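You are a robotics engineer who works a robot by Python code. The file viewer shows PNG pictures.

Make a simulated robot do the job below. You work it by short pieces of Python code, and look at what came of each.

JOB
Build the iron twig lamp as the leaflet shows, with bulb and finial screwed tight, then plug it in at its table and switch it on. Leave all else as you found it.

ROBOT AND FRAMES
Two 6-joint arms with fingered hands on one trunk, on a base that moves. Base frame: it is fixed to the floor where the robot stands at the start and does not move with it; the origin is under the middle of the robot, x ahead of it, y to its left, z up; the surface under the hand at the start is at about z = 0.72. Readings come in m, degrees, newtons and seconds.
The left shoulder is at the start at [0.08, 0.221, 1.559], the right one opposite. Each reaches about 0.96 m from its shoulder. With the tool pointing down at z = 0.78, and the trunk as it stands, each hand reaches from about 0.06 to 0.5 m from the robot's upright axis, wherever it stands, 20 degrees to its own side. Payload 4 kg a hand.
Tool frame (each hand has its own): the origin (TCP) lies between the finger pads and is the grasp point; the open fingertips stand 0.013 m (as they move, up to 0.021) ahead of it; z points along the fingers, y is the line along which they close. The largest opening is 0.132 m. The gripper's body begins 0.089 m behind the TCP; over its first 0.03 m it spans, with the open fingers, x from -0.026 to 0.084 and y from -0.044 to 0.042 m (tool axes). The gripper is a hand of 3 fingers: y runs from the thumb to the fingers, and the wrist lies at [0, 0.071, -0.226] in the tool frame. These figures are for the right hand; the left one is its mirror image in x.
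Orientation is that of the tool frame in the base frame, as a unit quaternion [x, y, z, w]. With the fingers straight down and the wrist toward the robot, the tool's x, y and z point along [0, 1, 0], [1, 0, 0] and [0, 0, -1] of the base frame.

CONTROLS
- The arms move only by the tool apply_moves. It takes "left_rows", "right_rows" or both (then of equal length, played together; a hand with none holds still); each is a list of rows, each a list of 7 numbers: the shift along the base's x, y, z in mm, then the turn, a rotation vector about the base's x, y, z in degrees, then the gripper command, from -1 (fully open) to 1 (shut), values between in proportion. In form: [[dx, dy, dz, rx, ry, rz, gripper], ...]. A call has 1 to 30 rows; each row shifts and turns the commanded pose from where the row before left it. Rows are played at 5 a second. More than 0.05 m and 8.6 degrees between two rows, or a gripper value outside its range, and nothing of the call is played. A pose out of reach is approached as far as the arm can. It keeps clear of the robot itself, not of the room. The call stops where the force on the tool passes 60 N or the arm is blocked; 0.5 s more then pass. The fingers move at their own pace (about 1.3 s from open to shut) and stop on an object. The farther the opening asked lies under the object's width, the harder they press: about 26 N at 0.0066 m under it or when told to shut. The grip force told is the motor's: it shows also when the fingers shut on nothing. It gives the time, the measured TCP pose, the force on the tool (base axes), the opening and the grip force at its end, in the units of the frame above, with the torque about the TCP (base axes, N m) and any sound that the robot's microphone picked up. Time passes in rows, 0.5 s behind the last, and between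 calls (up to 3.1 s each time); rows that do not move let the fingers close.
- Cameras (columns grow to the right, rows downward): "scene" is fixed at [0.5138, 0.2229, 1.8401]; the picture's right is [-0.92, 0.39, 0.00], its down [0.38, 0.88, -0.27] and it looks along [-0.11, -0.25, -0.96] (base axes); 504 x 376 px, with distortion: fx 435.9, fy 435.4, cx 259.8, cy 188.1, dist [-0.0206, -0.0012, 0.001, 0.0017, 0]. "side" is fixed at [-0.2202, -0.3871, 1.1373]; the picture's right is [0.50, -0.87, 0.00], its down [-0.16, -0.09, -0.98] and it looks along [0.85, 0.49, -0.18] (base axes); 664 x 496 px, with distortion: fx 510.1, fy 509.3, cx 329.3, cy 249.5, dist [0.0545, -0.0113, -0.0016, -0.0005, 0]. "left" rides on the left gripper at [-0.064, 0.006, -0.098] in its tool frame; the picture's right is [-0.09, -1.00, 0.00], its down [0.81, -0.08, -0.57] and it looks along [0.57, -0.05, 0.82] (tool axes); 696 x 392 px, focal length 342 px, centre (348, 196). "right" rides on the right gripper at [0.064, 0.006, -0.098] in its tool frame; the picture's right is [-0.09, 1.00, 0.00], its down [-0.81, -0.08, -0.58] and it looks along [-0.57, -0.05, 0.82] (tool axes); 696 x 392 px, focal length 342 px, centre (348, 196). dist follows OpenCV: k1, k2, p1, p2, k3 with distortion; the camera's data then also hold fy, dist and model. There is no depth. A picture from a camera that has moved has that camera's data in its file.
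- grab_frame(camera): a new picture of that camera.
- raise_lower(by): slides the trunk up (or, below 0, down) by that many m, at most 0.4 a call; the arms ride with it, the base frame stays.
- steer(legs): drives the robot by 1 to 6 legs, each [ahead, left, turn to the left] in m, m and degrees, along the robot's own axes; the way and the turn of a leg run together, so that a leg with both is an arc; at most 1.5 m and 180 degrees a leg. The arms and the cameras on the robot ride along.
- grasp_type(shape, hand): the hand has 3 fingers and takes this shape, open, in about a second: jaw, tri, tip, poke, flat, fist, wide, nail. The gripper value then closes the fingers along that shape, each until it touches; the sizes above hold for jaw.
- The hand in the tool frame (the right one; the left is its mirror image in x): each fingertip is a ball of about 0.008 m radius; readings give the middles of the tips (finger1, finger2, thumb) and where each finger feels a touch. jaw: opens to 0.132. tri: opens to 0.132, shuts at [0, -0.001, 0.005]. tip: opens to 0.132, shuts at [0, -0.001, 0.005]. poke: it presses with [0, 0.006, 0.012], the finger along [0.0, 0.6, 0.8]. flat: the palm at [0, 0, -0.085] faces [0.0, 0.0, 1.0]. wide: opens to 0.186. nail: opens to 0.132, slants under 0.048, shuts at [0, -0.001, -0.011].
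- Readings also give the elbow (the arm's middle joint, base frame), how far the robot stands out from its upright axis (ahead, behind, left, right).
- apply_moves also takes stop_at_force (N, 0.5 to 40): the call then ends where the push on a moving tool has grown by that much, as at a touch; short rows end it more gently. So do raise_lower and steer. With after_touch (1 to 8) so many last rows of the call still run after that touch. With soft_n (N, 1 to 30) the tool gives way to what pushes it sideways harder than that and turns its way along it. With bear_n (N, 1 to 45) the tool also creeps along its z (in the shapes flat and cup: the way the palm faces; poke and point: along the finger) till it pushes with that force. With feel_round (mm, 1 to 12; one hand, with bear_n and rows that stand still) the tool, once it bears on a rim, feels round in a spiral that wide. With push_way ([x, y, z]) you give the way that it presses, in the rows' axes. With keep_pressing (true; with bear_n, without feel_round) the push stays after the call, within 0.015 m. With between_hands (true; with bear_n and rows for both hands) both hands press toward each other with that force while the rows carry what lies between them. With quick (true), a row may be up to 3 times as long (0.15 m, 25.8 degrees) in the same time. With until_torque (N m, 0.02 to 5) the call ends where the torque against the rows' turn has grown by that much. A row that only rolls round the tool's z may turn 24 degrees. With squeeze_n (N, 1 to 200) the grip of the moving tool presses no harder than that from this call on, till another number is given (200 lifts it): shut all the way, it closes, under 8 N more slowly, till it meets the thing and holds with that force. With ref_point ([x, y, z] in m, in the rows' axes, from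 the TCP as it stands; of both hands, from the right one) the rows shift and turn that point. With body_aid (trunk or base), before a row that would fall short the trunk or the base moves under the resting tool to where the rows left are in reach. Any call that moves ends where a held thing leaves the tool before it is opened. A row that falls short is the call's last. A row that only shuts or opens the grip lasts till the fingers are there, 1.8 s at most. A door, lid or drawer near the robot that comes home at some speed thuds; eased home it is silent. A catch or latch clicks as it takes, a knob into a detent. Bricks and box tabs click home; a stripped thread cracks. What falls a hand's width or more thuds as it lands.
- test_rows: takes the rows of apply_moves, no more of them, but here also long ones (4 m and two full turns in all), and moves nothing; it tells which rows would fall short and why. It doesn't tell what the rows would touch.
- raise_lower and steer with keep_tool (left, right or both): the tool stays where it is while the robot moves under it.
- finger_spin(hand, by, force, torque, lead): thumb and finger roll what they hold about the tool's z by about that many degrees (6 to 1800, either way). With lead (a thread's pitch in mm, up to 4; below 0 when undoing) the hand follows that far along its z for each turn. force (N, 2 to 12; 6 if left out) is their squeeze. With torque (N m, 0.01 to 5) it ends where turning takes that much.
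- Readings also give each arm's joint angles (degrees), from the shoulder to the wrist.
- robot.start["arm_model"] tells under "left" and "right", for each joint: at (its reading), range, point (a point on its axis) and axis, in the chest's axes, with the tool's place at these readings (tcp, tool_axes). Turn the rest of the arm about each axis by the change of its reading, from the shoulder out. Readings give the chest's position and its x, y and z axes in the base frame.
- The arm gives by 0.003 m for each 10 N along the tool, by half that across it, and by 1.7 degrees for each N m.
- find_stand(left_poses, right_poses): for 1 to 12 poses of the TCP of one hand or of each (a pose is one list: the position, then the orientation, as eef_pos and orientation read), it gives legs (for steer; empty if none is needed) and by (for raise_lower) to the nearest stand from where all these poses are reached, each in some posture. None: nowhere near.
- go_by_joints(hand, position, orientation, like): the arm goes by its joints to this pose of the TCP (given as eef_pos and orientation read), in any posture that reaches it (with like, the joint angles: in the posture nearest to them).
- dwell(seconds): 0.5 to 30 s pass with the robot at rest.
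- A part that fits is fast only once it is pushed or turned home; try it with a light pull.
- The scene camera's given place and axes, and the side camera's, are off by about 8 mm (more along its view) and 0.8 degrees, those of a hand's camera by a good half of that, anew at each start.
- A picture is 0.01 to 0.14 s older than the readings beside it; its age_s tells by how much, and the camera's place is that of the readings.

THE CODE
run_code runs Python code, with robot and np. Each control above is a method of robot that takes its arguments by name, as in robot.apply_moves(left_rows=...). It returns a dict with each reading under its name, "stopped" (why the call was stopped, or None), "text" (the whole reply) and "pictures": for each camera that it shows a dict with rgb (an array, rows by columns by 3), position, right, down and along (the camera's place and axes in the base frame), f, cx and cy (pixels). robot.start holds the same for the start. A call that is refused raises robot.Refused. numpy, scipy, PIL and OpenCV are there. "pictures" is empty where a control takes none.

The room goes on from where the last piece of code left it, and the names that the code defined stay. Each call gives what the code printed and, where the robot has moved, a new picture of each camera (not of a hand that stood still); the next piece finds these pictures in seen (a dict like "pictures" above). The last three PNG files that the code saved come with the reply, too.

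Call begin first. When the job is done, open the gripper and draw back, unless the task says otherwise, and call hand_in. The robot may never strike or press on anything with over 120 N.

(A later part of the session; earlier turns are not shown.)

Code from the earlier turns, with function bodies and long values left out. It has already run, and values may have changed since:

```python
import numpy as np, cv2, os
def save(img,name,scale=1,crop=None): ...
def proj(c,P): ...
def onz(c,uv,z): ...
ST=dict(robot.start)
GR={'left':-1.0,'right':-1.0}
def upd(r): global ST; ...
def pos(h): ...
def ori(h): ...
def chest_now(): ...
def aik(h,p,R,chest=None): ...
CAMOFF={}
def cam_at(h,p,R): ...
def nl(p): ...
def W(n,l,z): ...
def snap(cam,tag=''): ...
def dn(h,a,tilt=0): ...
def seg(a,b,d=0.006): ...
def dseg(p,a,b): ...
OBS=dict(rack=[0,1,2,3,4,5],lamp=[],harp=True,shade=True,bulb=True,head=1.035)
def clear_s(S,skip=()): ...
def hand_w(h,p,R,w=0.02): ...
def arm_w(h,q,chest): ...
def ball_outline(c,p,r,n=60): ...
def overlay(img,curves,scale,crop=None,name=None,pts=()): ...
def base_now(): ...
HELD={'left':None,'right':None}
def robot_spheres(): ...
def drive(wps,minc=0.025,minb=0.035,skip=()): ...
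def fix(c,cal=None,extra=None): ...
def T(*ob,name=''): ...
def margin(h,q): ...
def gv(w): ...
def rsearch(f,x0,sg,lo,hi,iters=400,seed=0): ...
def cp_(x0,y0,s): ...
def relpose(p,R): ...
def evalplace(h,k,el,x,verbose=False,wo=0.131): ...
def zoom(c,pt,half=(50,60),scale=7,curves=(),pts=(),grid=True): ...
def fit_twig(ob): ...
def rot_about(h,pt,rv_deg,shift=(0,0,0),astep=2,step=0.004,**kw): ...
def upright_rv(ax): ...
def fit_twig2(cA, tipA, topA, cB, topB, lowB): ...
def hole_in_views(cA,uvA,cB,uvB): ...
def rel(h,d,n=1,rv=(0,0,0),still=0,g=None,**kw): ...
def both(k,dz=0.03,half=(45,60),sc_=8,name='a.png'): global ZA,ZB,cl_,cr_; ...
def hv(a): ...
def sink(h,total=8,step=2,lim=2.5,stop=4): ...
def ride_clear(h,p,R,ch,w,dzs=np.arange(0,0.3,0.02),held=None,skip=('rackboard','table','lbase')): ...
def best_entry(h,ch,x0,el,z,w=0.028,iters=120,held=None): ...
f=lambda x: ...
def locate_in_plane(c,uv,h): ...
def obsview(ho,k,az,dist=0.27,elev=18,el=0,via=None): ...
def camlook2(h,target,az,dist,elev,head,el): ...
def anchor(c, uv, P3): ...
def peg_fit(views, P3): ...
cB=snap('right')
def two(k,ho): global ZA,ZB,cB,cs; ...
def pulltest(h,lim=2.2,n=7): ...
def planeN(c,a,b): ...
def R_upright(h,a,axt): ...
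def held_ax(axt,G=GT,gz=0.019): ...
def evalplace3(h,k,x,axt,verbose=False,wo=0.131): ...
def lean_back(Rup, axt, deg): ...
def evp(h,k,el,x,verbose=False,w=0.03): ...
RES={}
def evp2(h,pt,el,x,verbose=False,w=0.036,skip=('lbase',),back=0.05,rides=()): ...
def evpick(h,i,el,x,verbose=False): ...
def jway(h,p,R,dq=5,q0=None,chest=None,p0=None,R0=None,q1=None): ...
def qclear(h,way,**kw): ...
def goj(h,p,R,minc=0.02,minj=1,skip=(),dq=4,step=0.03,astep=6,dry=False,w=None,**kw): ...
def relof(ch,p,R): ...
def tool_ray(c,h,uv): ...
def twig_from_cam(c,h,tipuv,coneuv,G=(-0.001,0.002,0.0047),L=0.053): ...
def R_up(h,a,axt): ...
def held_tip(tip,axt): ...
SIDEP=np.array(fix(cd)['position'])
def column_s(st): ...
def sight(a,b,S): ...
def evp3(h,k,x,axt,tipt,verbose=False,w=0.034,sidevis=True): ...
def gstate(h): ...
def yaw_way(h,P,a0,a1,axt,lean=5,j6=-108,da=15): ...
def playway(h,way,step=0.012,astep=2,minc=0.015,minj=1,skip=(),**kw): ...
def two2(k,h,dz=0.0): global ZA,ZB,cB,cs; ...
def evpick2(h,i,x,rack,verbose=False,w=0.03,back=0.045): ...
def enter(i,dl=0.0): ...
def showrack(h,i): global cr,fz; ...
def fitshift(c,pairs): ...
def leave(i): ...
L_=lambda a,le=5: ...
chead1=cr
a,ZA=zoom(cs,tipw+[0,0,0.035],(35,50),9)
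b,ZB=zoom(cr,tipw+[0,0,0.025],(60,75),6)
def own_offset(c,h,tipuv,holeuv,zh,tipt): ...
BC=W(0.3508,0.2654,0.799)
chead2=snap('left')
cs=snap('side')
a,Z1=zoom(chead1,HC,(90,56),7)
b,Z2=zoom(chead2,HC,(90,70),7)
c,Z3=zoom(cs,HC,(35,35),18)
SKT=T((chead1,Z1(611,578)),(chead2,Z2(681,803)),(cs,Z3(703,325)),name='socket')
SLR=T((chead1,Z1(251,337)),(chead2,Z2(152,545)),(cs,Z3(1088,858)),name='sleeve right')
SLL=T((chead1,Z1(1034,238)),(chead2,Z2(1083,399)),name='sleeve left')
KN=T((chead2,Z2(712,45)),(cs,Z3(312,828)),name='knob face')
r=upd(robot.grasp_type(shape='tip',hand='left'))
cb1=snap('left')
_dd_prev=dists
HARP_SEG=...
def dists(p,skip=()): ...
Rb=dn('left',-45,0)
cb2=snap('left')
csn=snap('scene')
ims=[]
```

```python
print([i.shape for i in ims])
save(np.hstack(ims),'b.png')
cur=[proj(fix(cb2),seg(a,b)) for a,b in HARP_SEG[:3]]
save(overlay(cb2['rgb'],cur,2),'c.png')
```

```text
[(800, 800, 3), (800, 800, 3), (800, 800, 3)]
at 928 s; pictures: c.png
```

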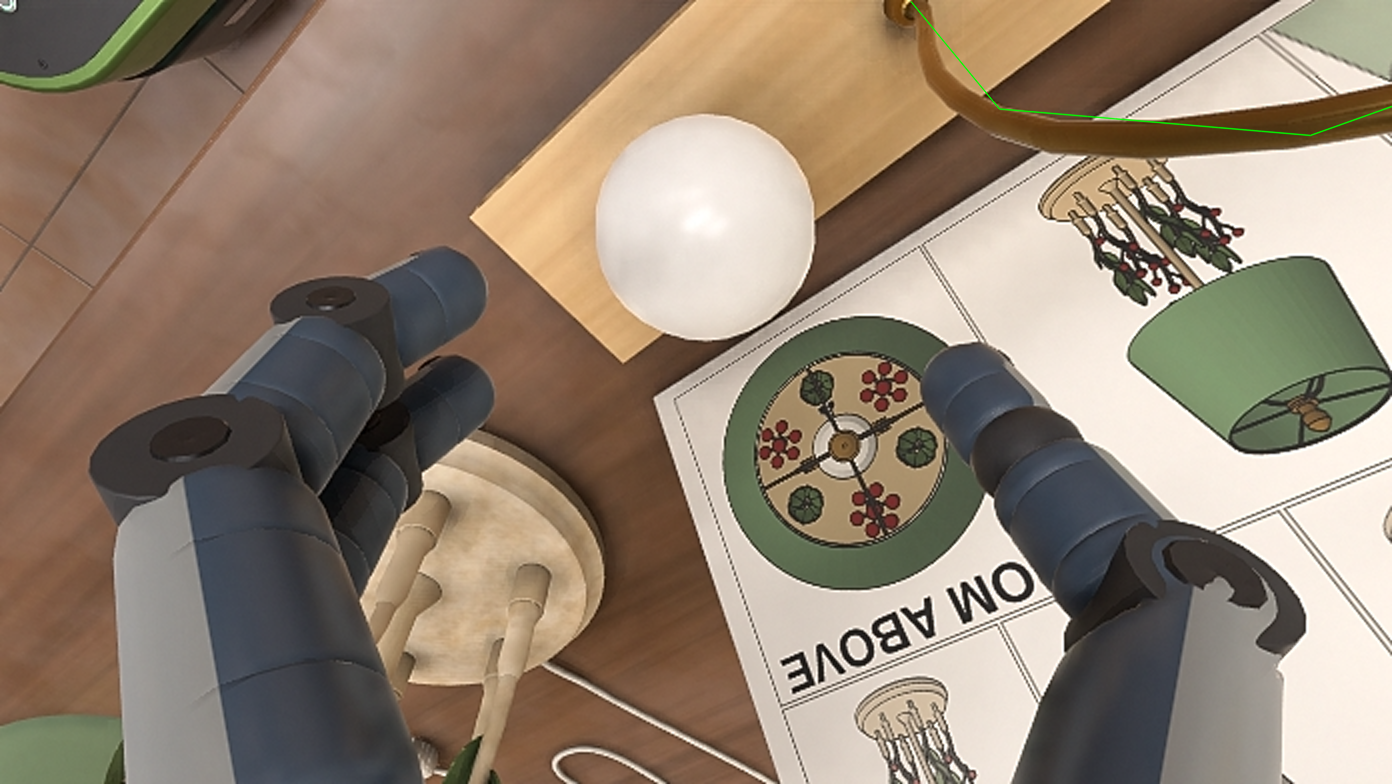

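```python
save(np.hstack(ims[:2]),'a.png')
```

```text
at 928 s; pictures: a.png
```

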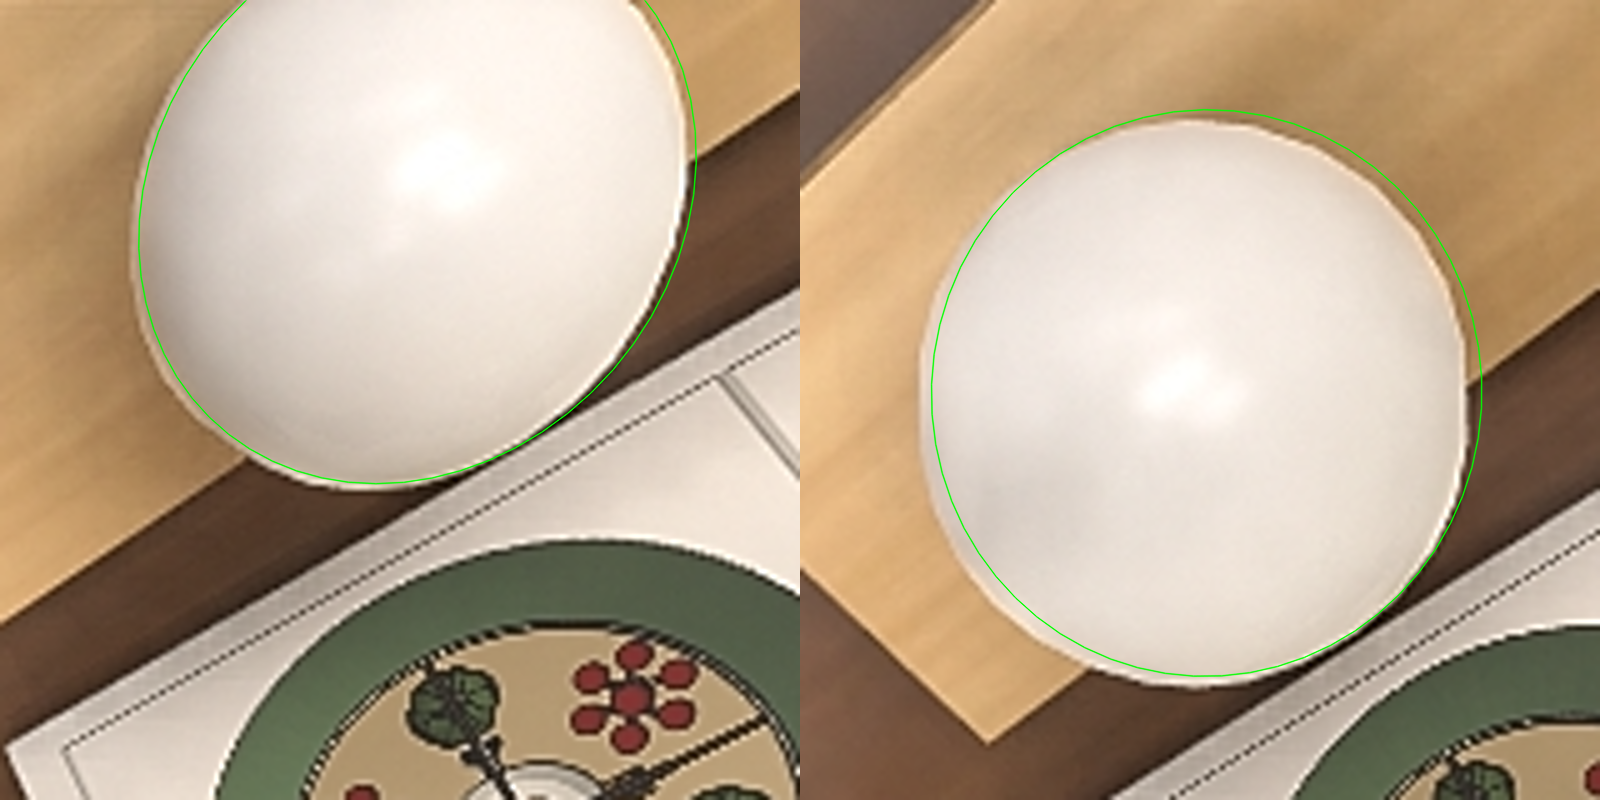

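```python
BC2=onz(fix(cb2),cp_(274,33,5)(394,403),0.7995);print(nl(BC2))
playway('left',[(BC2+[0,0,0.0035],Rb)],step=0.006,skip=('bulb',),minc=0.008,stop_at_force=4)
rel('left',(0,0,0),1,g=gv(0.068),still=1,quiet=True)
r=rel('left',(0,0,0),1,g=1,still=4,squeeze_n=8)
print(r.get('left_touch'),r['left_fingertips'],r.get('left_mean force'))
```

```text
[0.3498 0.2646 0.7995]
-> [0.35  0.265 0.803] q [  15.    5.    0.   82.  -26.  -56. -137.] jm 31 jump 4 | body 0.034 ('harp', 1) | fing 0.028 ('harp', 44)
  clear 0.032 jm 31
left pos [0.3991 0.1789 0.8024] F [-0.3, -0.9, -0.2] T [-0.04, -0.02, -0.01] w 0.0861 gf 0.1 q [15.4, 4.5, 0.0, 83.5, -25.8, -56.0, -136.9] stopped: None
left pos [0.3991 0.179  0.8024] F [0.0, 0.8, -0.9] T [-0.04, 0.01, -0.02] w 0.0516 gf 7.9 q [15.4, 4.5, 0.0, 83.5, -25.8, -55.9, -136.9] stopped: None
[[-0.01, 0.0294, 0.0031], [0.0102, 0.0287, 0.0026], [0.0003, -0.0272, 0.0023]] [[-0.0122, 0.0336, 0.0053], [0.0122, 0.0332, 0.0052], [-0.0006, -0.0353, 0.0038]] [-0.01, -0.06, 0.02]
at 935 s; pictures: scene, left, side
```

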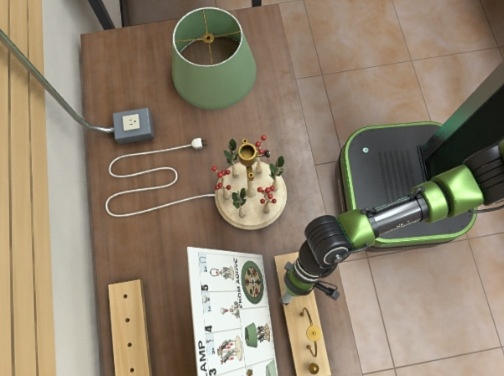

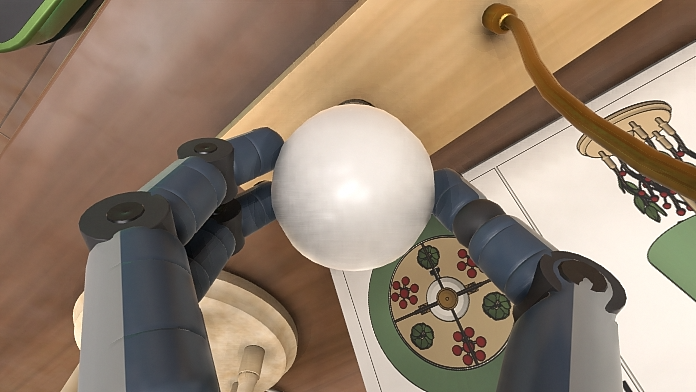

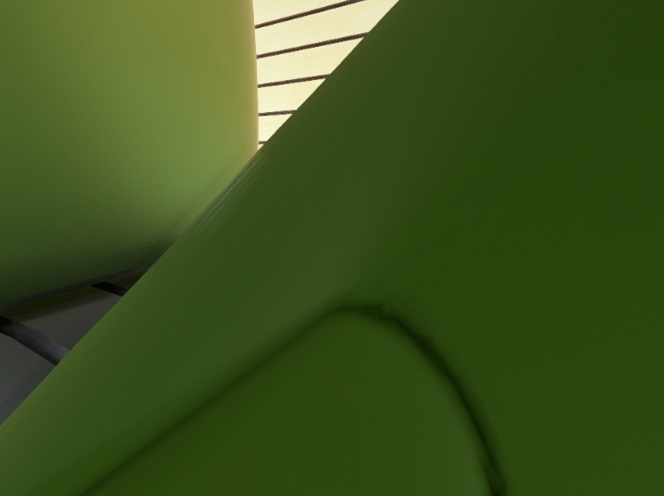

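```python
r=upd(robot.raise_lower(by=0.04,stop_at_force=5))
print(r['stopped'],r['left_width'],r['left_grasp_force'],r.get('left_touch'),r['left_contact_force'])
assert not r['stopped']
OBS['bulb']=False
HELD['left']=np.array([[0,0,-0.001,0.031],[0,0,0.03,0.02],[0,0,0.05,0.015],[0,0,0.066,0.014]])
drive([(*base_now(),1.583-ST['chest position'][2])],minc=0.01,skip=('partsboard',))
c0=snap('left')
r=upd(robot.dwell(seconds=1.5));print(r['left_contact_force'],r.get('left_mean force'))
```

```text
None 0.0516 8.0 [[-0.0096, 0.0292, 0.0024], [0.0104, 0.0292, 0.0038], [-0.0008, -0.0273, 0.002]] [-0.1, -0.2, -0.5]
  drive [-0.2051 -0.0701 -4.9     0.0937] base 0.224 [('0.033', 'harp', 91), ('0.301', 'green', 73), ('0.471', 'rear', 3)]
base [-0.205 -0.07  -4.9  ] chest z 1.5848
[0.6, -0.3, -0.7] [0.07, 0.09, -0.22]
at 941 s; pictures: scene, right, left, side
```

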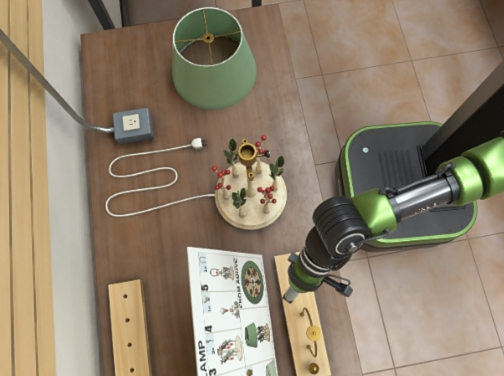

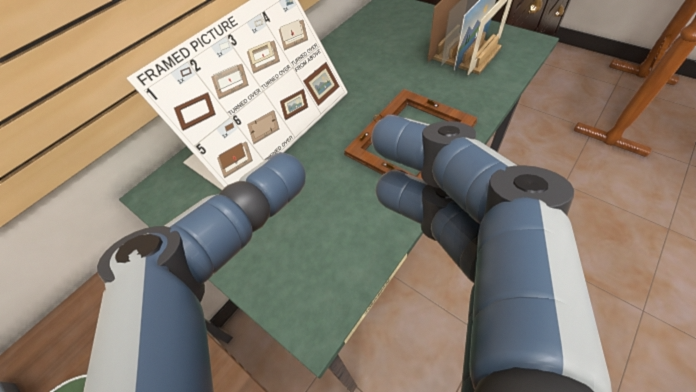

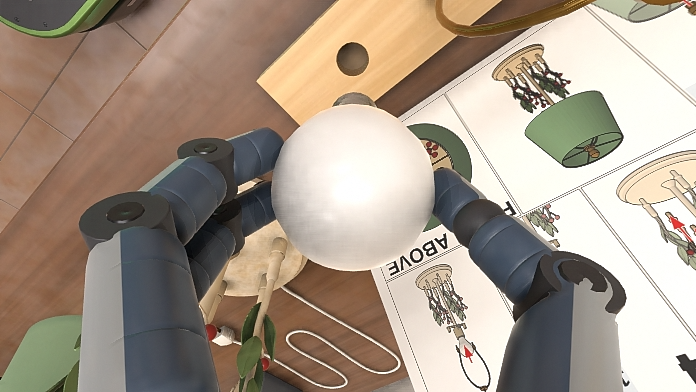

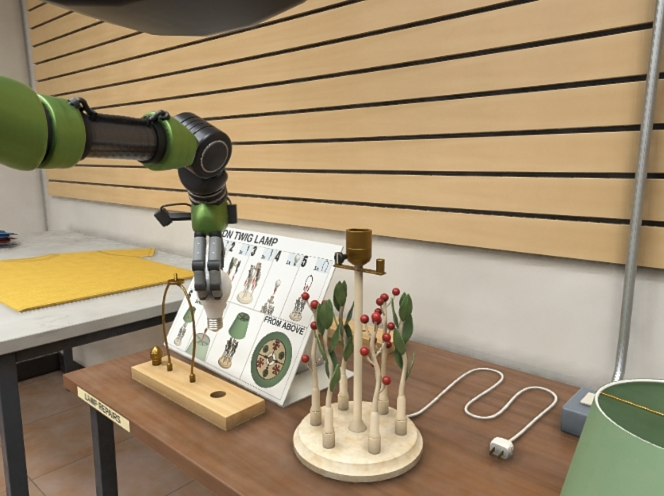

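```python
SK=W(0.4215,0.015,1.0435)
playway('left',[(W(0.36,0.23,1.06),Rb),(W(0.39,0.14,1.15),dn('left',-50,0)),(SK+[0,0,0.098],dn('left',-55,0))],step=0.015,astep=3,minc=0.008)
gstate('left')
def evobs(ho,tgt,x,azs=40,verbose=False,w=0.03,stand=None):
    az,dist,elev,head,el=x
    po,Ro=camlook2(ho,tgt,az,dist,elev,head,el)
    s=[q for q in aik(ho,po,Ro) if q[5]<0]
    if not s: return -0.9
    qo=s[0];So=np.vstack([hand_w(ho,po,Ro,w),arm_w(ho,qo,chest_now())])
    OBS['other']=robot_spheres()[0 if ho=='right' else 1]
    try: co=clear_s(So)
    finally: OBS['other']=None
    o,M=CAMOFF[ho];v=(Ro@M).T@(tgt-(po+Ro@o)) if M.shape==(3,3) else None
    cam=cam_at(ho,po,Ro);uv=proj(cam,tgt)
    off=max(0,abs(uv[0]-348)-120)+max(0,uv[1]-95)+max(0,55-uv[1])
    sg_=sight(SIDEP,tgt,So)
    if verbose: print(np.round(nl(po),3),np.round(qo),co,np.round(uv),'sight %.3f'%sg_)
    return min(co[0],0.05,margin(ho,qo)*0.003,(qo[3]-12)*0.003,sg_)+0.03*abs(np.sin(np.radians(az-azs)))-0.03*dist-0.0003*elev-0.001*off
for x0 in ([105,0.22,10,90,-10],[-20,0.22,10,0,-10]):
    fx,x=rsearch(lambda x:evobs('right',SK,x),x0,[8,.02,3,8,4],[-50,0.17,3,-50,-30],[140,0.35,25,140,30],iters=250)
    print(round(fx,4),np.round(x,3));evobs('right',SK,x,verbose=True);RES['ob',x0[0]]=x
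```

```text
-> [0.36 0.23 1.06] q [  10.    7.    0.  101.  -25.  -76. -141.] jm 31 jump 2 | body 0.117 ('harp', 3) | fing 0.061 ('harp', 34) | held 0.056 ('harp', 3)
  -> [0.422 0.015 1.142] q [ -15.   22.    0.   94.  -32.  -90. -133.] jm 24 jump 2 | body 0.171 ('head', 0) | fing 0.079 ('head', 0) | held 0.008 ('head', 3)
  clear 0.008 jm 24
Traceback (most recent call last):
  File "code171", line 3, in <module>
    playway('left',[(W(0.36,0.23,1.06),Rb),(W(0.39,0.14,1.15),dn('left',-50,0)),(SK+[0,0,0.098],dn('left',-55,0))],step=0.015,astep=3,minc=0.008)
    ~~~~~~~^^^^^^^^^^^^^^^^^^^^^^^^^^^^^^^^^^^^^^^^^^^^^^^^^^^^^^^^^^^^^^^^^^^^^^^^^^^^^^^^^^^^^^^^^^^^^^^^^^^^^^^^^^^^^^^^^^^^^^^^^^^^^^^^^^^^^^
  File "code126", line 4, in playway
    if c<minc or m<minj: raise RuntimeError('path refused')
                         ^^^^^^^^^^^^^^^^^^^^^^^^^^^^^^^^^^
RuntimeError: path refused
at 941 s; pictures: none, as the robot has not moved
```

```python
playway('left',[(W(0.36,0.23,1.06),Rb),(W(0.39,0.14,1.155),dn('left',-50,0)),(SK+[0,0,0.103],dn('left',-55,0))],step=0.015,astep=3,minc=0.008)
gstate('left')
def evobs(ho,tgt,x,azs=40,verbose=False,w=0.03,vlo=55,vhi=95):
    az,dist,elev,head,el=x
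    po,Ro=camlook2(ho,tgt,az,dist,elev,head,el)
    s=[q for q in aik(ho,po,Ro) if q[5]<0]
    if not s: return -0.9
    qo=s[0];So=np.vstack([hand_w(ho,po,Ro,w),arm_w(ho,qo,chest_now())])
    OBS['other']=OTH
    try: co=clear_s(So)
    finally: OBS['other']=None
    cam=cam_at(ho,po,Ro);uv=proj(cam,tgt)
    off=max(0,abs(uv[0]-348)-120)+max(0,uv[1]-vhi)+max(0,vlo-uv[1])
    sg_=sight(SIDEP,tgt,So)
    if verbose: print(np.round(nl(po),3),np.round(qo),co,np.round(uv),'sight %.3f'%sg_)
    return min(co[0],0.05,margin(ho,qo)*0.003,(qo[3]-12)*0.003,sg_)+0.03*abs(np.sin(np.radians(az-azs)))-0.03*dist-0.0003*elev-0.001*off
OTH=robot_spheres()[0]
for x0 in ([105,0.22,10,90,-10],[-20,0.22,10,0,-10]):
    fx,x=rsearch(lambda x:evobs('right',SK,x),x0,[8,.02,3,8,4],[-50,0.17,3,-50,-30],[140,0.35,25,140,30],iters=250)
    print(round(fx,4),np.round(x,3));evobs('right',SK,x,verbose=True);RES['ob',x0[0]]=x
```

```text
-> [0.36 0.23 1.06] q [  10.    7.    0.  101.  -25.  -76. -141.] jm 31 jump 2 | body 0.117 ('harp', 3) | fing 0.061 ('harp', 34) | held 0.056 ('harp', 3)
  -> [0.422 0.015 1.146] q [ -15.   22.    0.   95.  -32.  -91. -133.] jm 24 jump 2 | body 0.176 ('head', 0) | fing 0.083 ('head', 0) | held 0.013 ('head', 3)
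  clear 0.013 jm 24
left pos [ 0.4137 -0.0798  1.1488] F [-0.9, 0.1, 0.3] T [0.03, -0.02, -0.01] w 0.0517 gf 8.3 q [-14.7, 21.6, 0.0, 96.2, -31.6, -91.7, -133.8] stopped: None
left 0.0517 8.3 [[-0.0102, 0.029, 0.0035], [0.0097, 0.0277, 0.0027], [-0.0003, -0.0282, 0.0019]]
-0.9 [105.     0.22  10.    90.   -10.  ]
0.067 [-25.886   0.224  12.309 -10.629  -2.58 ]
[0.325 0.098 1.032] [ -63.   24.    0.   29. -140.  -47. -123.] (0.0536491932171928, 'other', 82) [455.  63.] sight 0.098
at 947 s; pictures: scene, left, side
```

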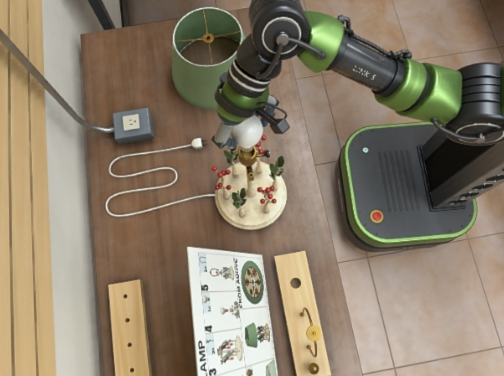

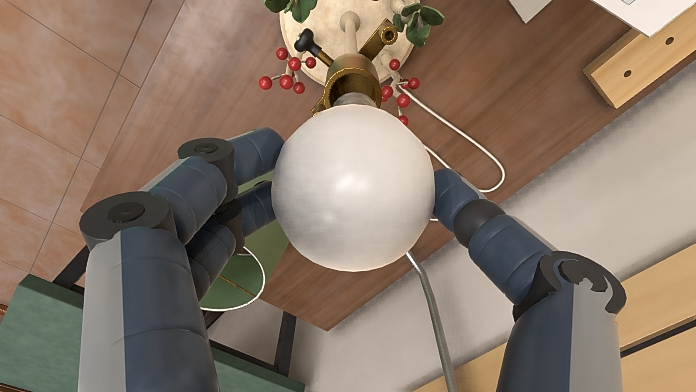

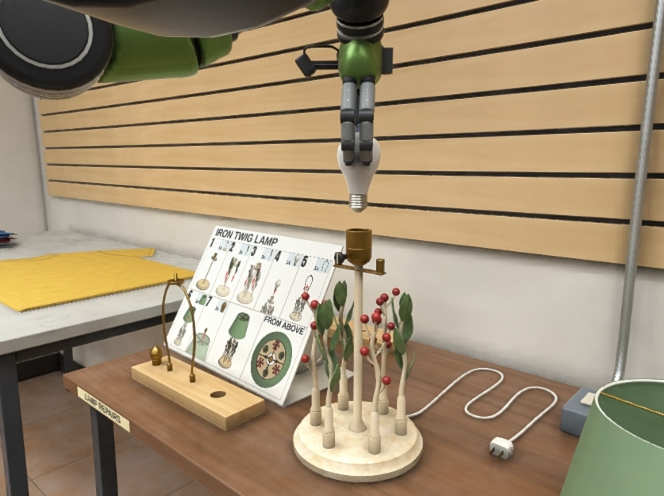

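```python
rel('left',(0,0,-17),4,still=1,stop_at_force=4)
def look_sk(h='left',dz=0.02):
    global cs,cB,ZA,ZB
    cs=snap('side');cB=snap(h)
    a,ZA=zoom(cs,SK+[0,0,dz],(30,45),11);b,ZB=zoom(cB,SK+[0,0,0.01],(55,55),9)
    save(np.hstack([a,b]),'a.png')
look_sk()
```

```text
left pos [ 0.4142 -0.081   1.1308] F [-0.2, 0.5, -0.1] T [-0.01, 0.03, -0.01] w 0.0517 gf 8.1 q [-14.7, 20.8, 0.0, 94.5, -31.6, -89.5, -132.5] stopped: None
crop origin 329 169 scale 11
crop origin 299 55 scale 9
at 949 s; pictures: scene, left, side, a.png
```

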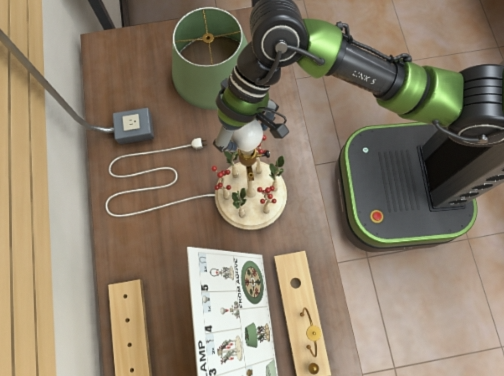

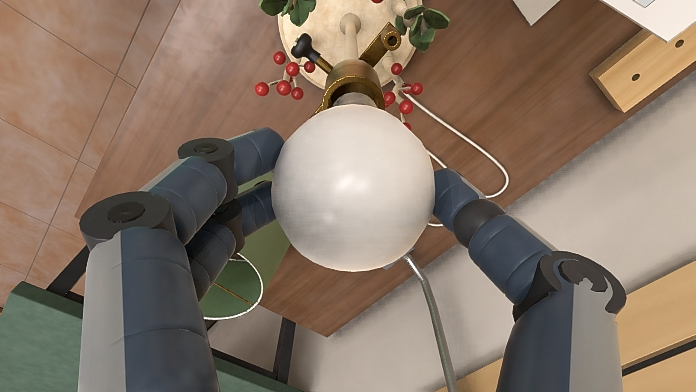

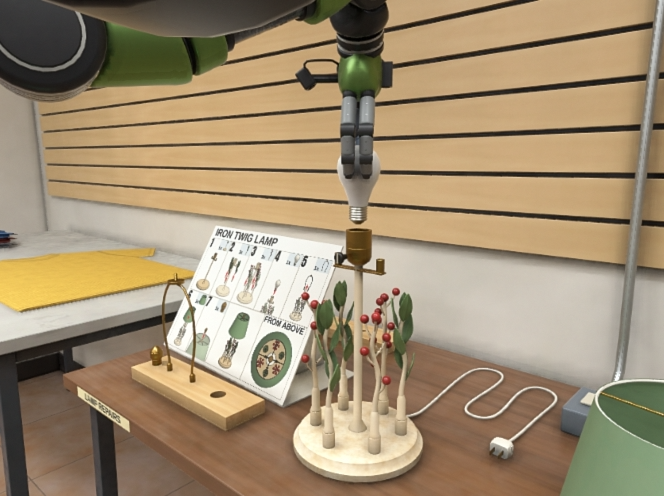

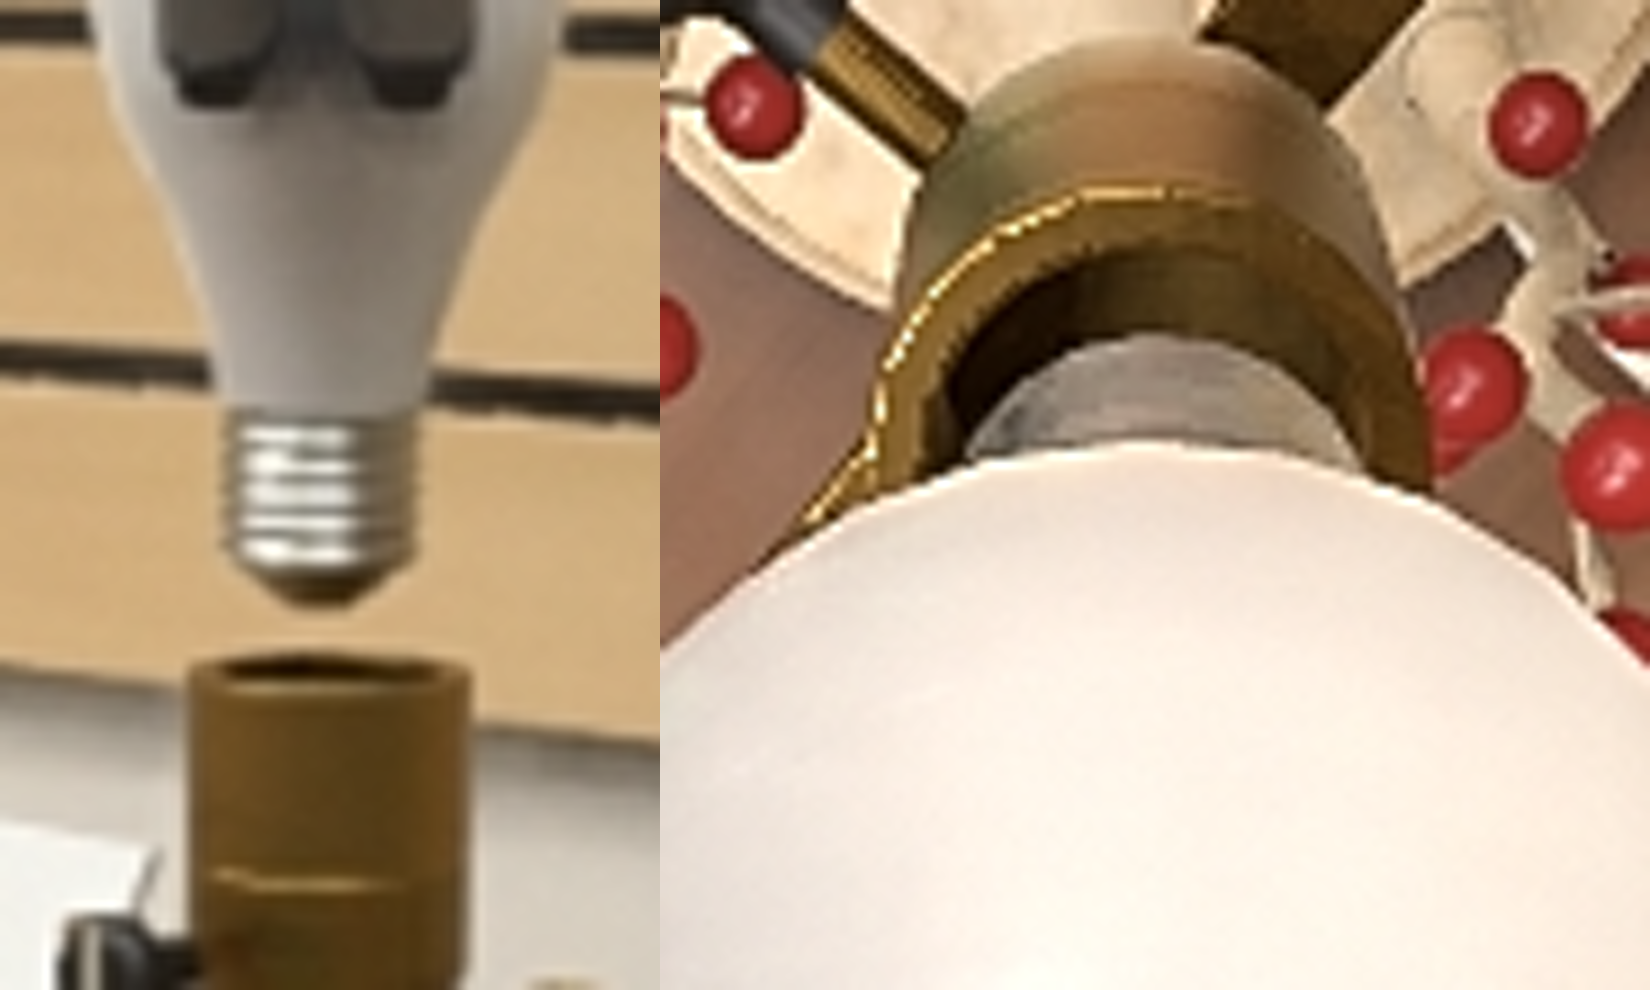

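```python
rel('left',1.4*hv(-55)+0.7*ori('left')[:,1],2,quiet=True)
r=sink('left',total=30,step=2,lim=1.5,stop=4)
look_sk();gstate('left')
```

```text
sank 2.1 [0.07, 0.07, -0.07] None
sank 4.0 [0.18, -0.15, -0.55] None
sank 5.3 [-0.04, -0.28, -0.73] None
sank 7.7 [-0.28, -0.28, -0.48] None
sank 9.1 [-0.2, 0.19, -0.67] None
sank 11.8 [-0.06, 0.27, -0.53] None
sank 13.9 [0.5, 0.31, -0.36] None
sank 16.8 [-0.19, -0.28, -0.5] None
sank 17.5 [0.29, -0.01, -0.4] None
sank 20.1 [-0.37, 0.37, -0.18] None
sank 21.0 [0.16, 0.04, -0.37] None
sank 24.4 [-0.09, -0.01, -0.44] None
sank 26.5 [2.3, 3.4, -0.4] stopped
crop origin 329 169 scale 11
crop origin 300 74 scale 9
left 0.0505 7.8 [[-0.0098, 0.0282, 0.0036], [0.0107, 0.0265, 0.0039], [-0.0001, -0.0289, 0.0019]]
at 965 s; pictures: scene, left, side, a.png
```

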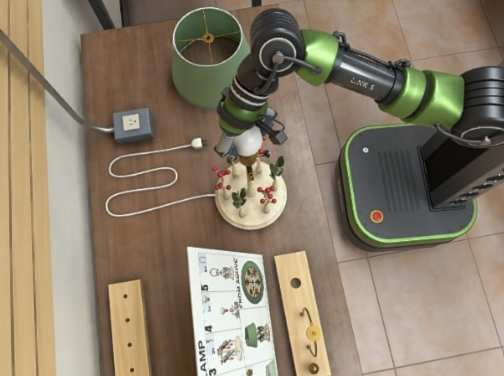

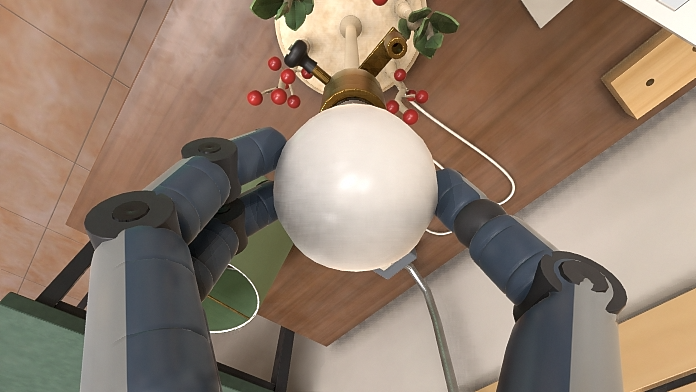

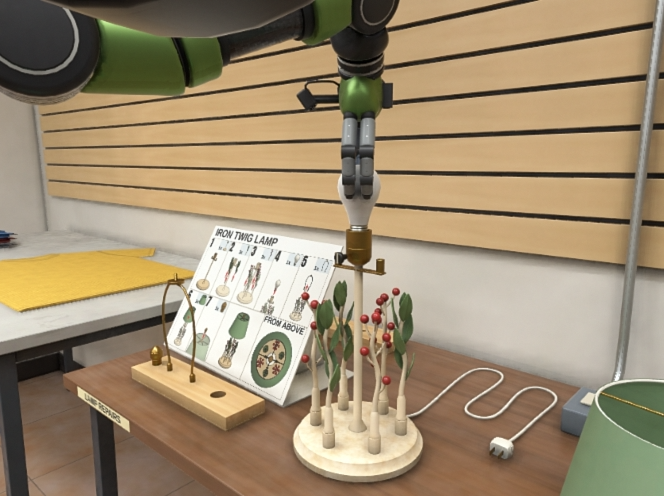

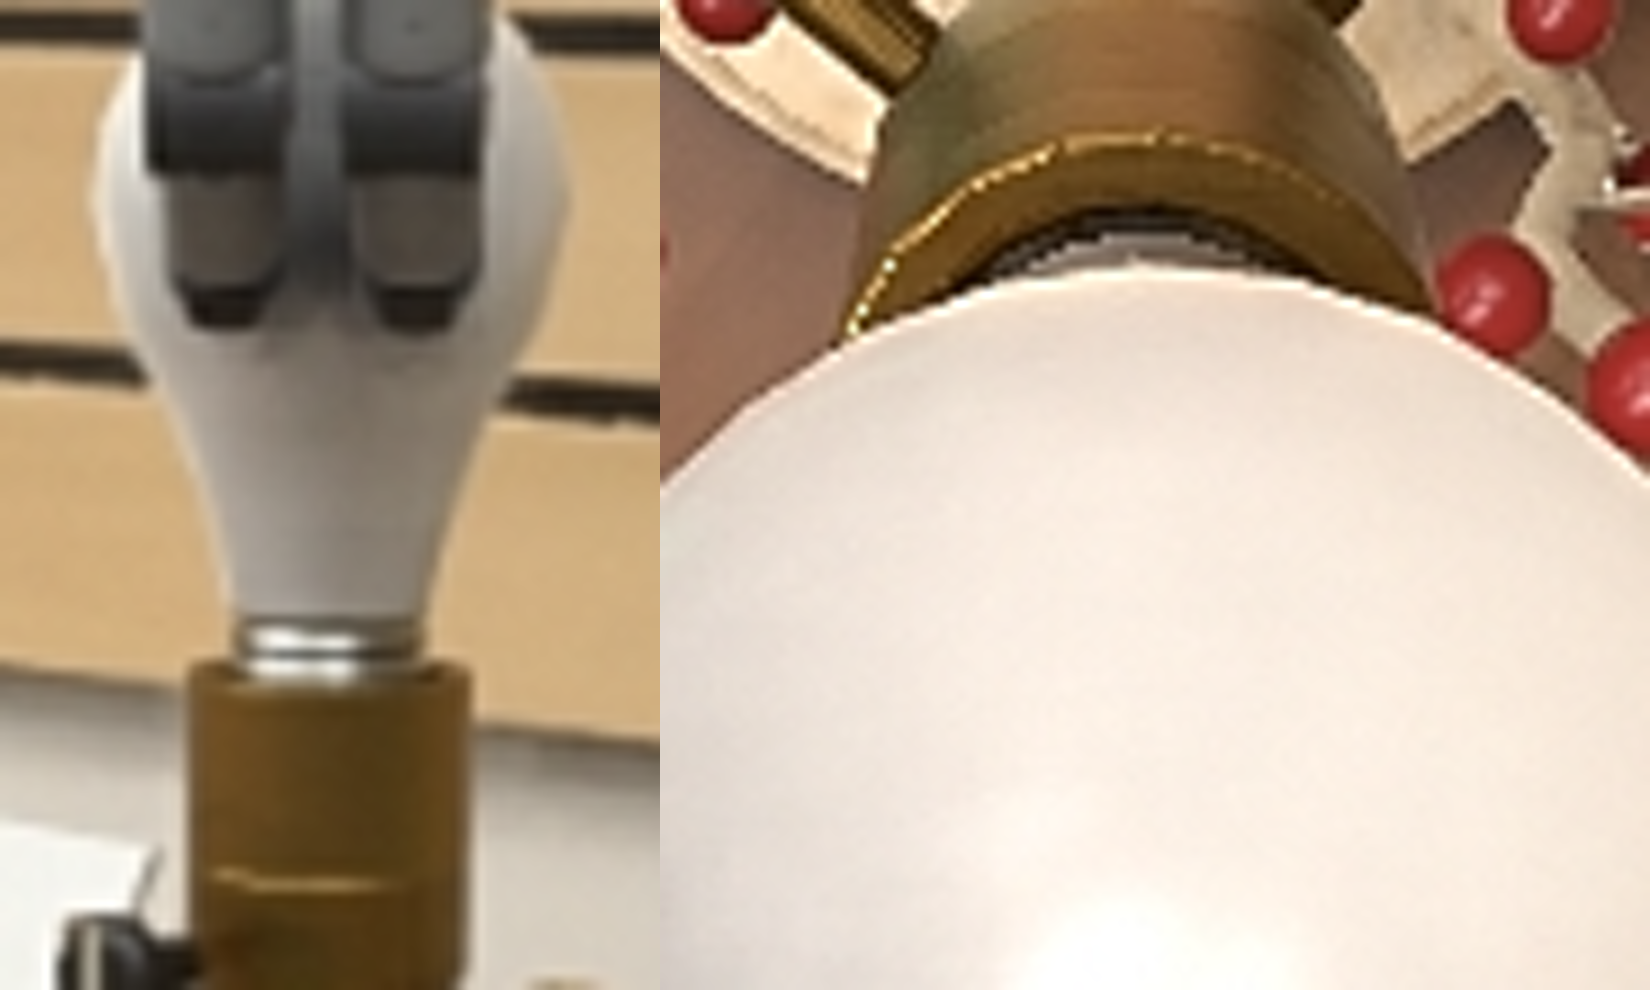

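```python
r=rel('left',(0.6,0.9,0),1,still=4);print(r['left_mean force'])
z0b=pos('left')[2]
r=upd(robot.finger_spin(hand='left',by=180,force=6,torque=0.15,lead=3.6))
print(r['text'][-900:])
print(z0b-pos('left')[2])
look_sk()
```

```text
left pos [ 0.4151 -0.0803  1.1044] F [3.2, 0.2, -0.8] T [-0.05, 0.11, 0.01] w 0.0505 gf 8.2 q [-14.7, 19.7, 0.0, 91.7, -31.6, -86.2, -130.4] stopped: None
[2.22, 0.48, -1.1]
401, 0.0053], [0.0002, -0.042, 0.0045]]
left_joint angles: [-12.9, 17.4, 0.0, 94.4, -21.6, -78.1, -149.2]
left_elbow: [0.0554, 0.0839, 1.2342]
right_eef_pos: [-0.002, -0.7465, 1.3654]
right_orientation: [0.697, -0.431, 0.488, 0.3]
right_contact_force: [0.6, 0.2, -0.9]
right_mean force: [-0.01, -0.06, 0.03]
right_torque: [0.02, -0.02, 0.03]
right_width: 0.0269
right_grasp_force: 0.1
right_shape: jaw
right_fingertips: [[0.012, 0.021, 0.0065], [-0.0124, 0.0208, 0.0049], [0.0001, -0.0216, 0.0046]]
right_joint angles: [64.8, 5.5, 0.0, 132.5, 58.5, -83.3, 67.2]
right_elbow: [-0.1988, -0.3316, 1.2127]
trunk travel left (down, up): [-0.836, 0.004]
robot x, y, heading: [-0.2156, -0.0222, -17.9]
stands out: [0.688, 0.29, 0.305, 0.658]
chest position: [-0.2112, -0.0262, 1.5839]
chest axes: [[0.9515, -0.3076, -0.002], [0.3076, 0.9515, 0.0009], [0.0016, -0.0015, 1.0]]
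fingers rolled: 180.0
strokes: 4
0.0023999999999999577
crop origin 329 169 scale 11
crop origin 300 81 scale 9
at 1001 s; pictures: scene, left, side, a.png
```

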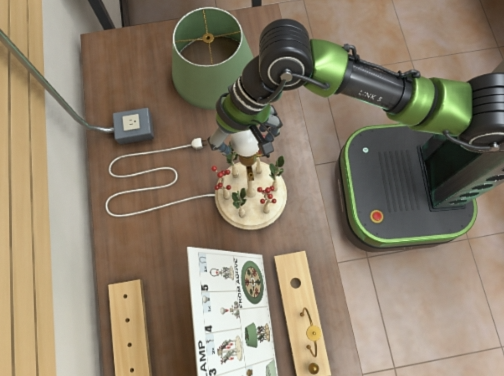

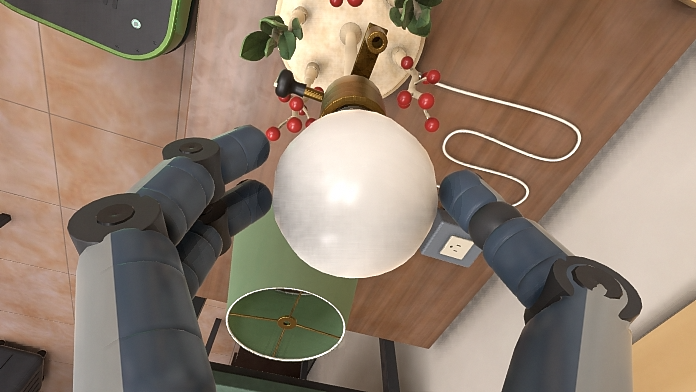

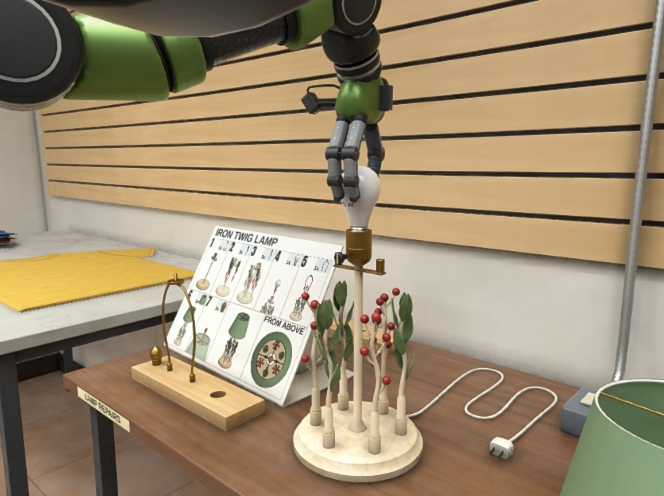

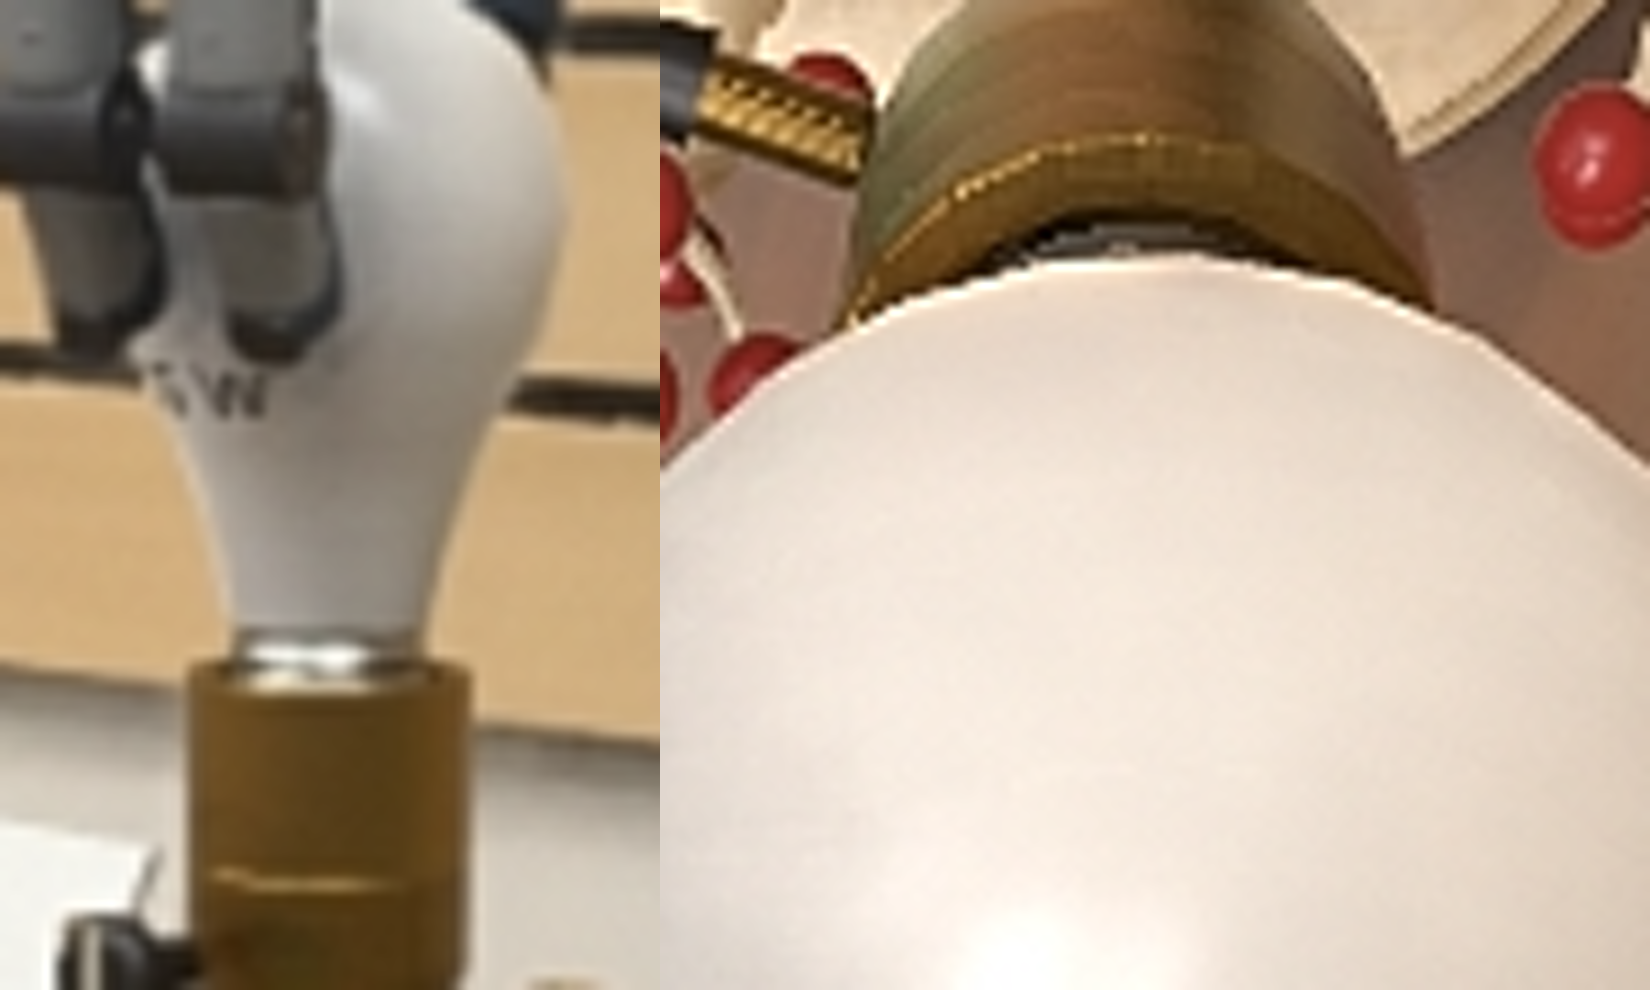

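```python
print(r['text'][:500])
cs_prev=cs
def spin(h,**kw):
    z0=pos(h)[2]
    r=upd(robot.finger_spin(hand=h,**kw))
    L=[s for s in r['text'].split('\n') if not s.startswith(('right_' if h=='left' else 'left_','chest','trunk','stands','robot x'))]
    print('\n'.join(L));print('sank mm',(z0-pos(h)[2])*1000);return r
r=spin('left',by=540,force=6,torque=0.15,lead=3.6)
look_sk()
```

```text
clock: 1001.0
left_eef_pos: [0.4142, -0.0791, 1.102]
left_orientation: [0.721, -0.693, -0.009, -0.004]
left_contact_force: [-1.2, 0.6, 0.0]
left_mean force: [-0.33, -0.42, -0.23]
left_torque: [0.0, 0.02, 0.01]
left_width: 0.065
left_grasp_force: 0.0
left_shape: tip
left_fingertips: [[-0.0113, 0.0398, 0.0062], [0.0118, 0.0401, 0.0053], [0.0002, -0.042, 0.0045]]
left_joint angles: [-12.9, 17.4, 0.0, 94.4, -21.6, -78.1, -149.2]
left_elbow: [0.0554, 0.0839, 1.2342]
right_eef_pos: [-0.002, -0.7465, 1
clock: 1067.6
left_eef_pos: [0.4151, -0.0793, 1.0946]
left_orientation: [0.723, -0.691, -0.008, -0.013]
left_contact_force: [0.4, -0.6, -0.4]
left_mean force: [0.08, 0.18, -0.66]
left_torque: [0.01, -0.01, 0.01]
left_width: 0.0637
left_grasp_force: 0.0
left_shape: tip
left_fingertips: [[-0.0118, 0.0398, 0.0057], [0.0118, 0.0401, 0.0053], [0.0008, -0.0404, 0.0041]]
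left_joint angles: [-13.4, 16.9, 0.0, 93.6, -22.9, -76.9, -148.3]
left_elbow: [0.0551, 0.087, 1.2348]
fingers rolled: 360.0
strokes: 8
sank mm 7.400000000000073
crop origin 329 169 scale 11
crop origin 299 88 scale 9
at 1068 s; pictures: scene, left, side, a.png
```

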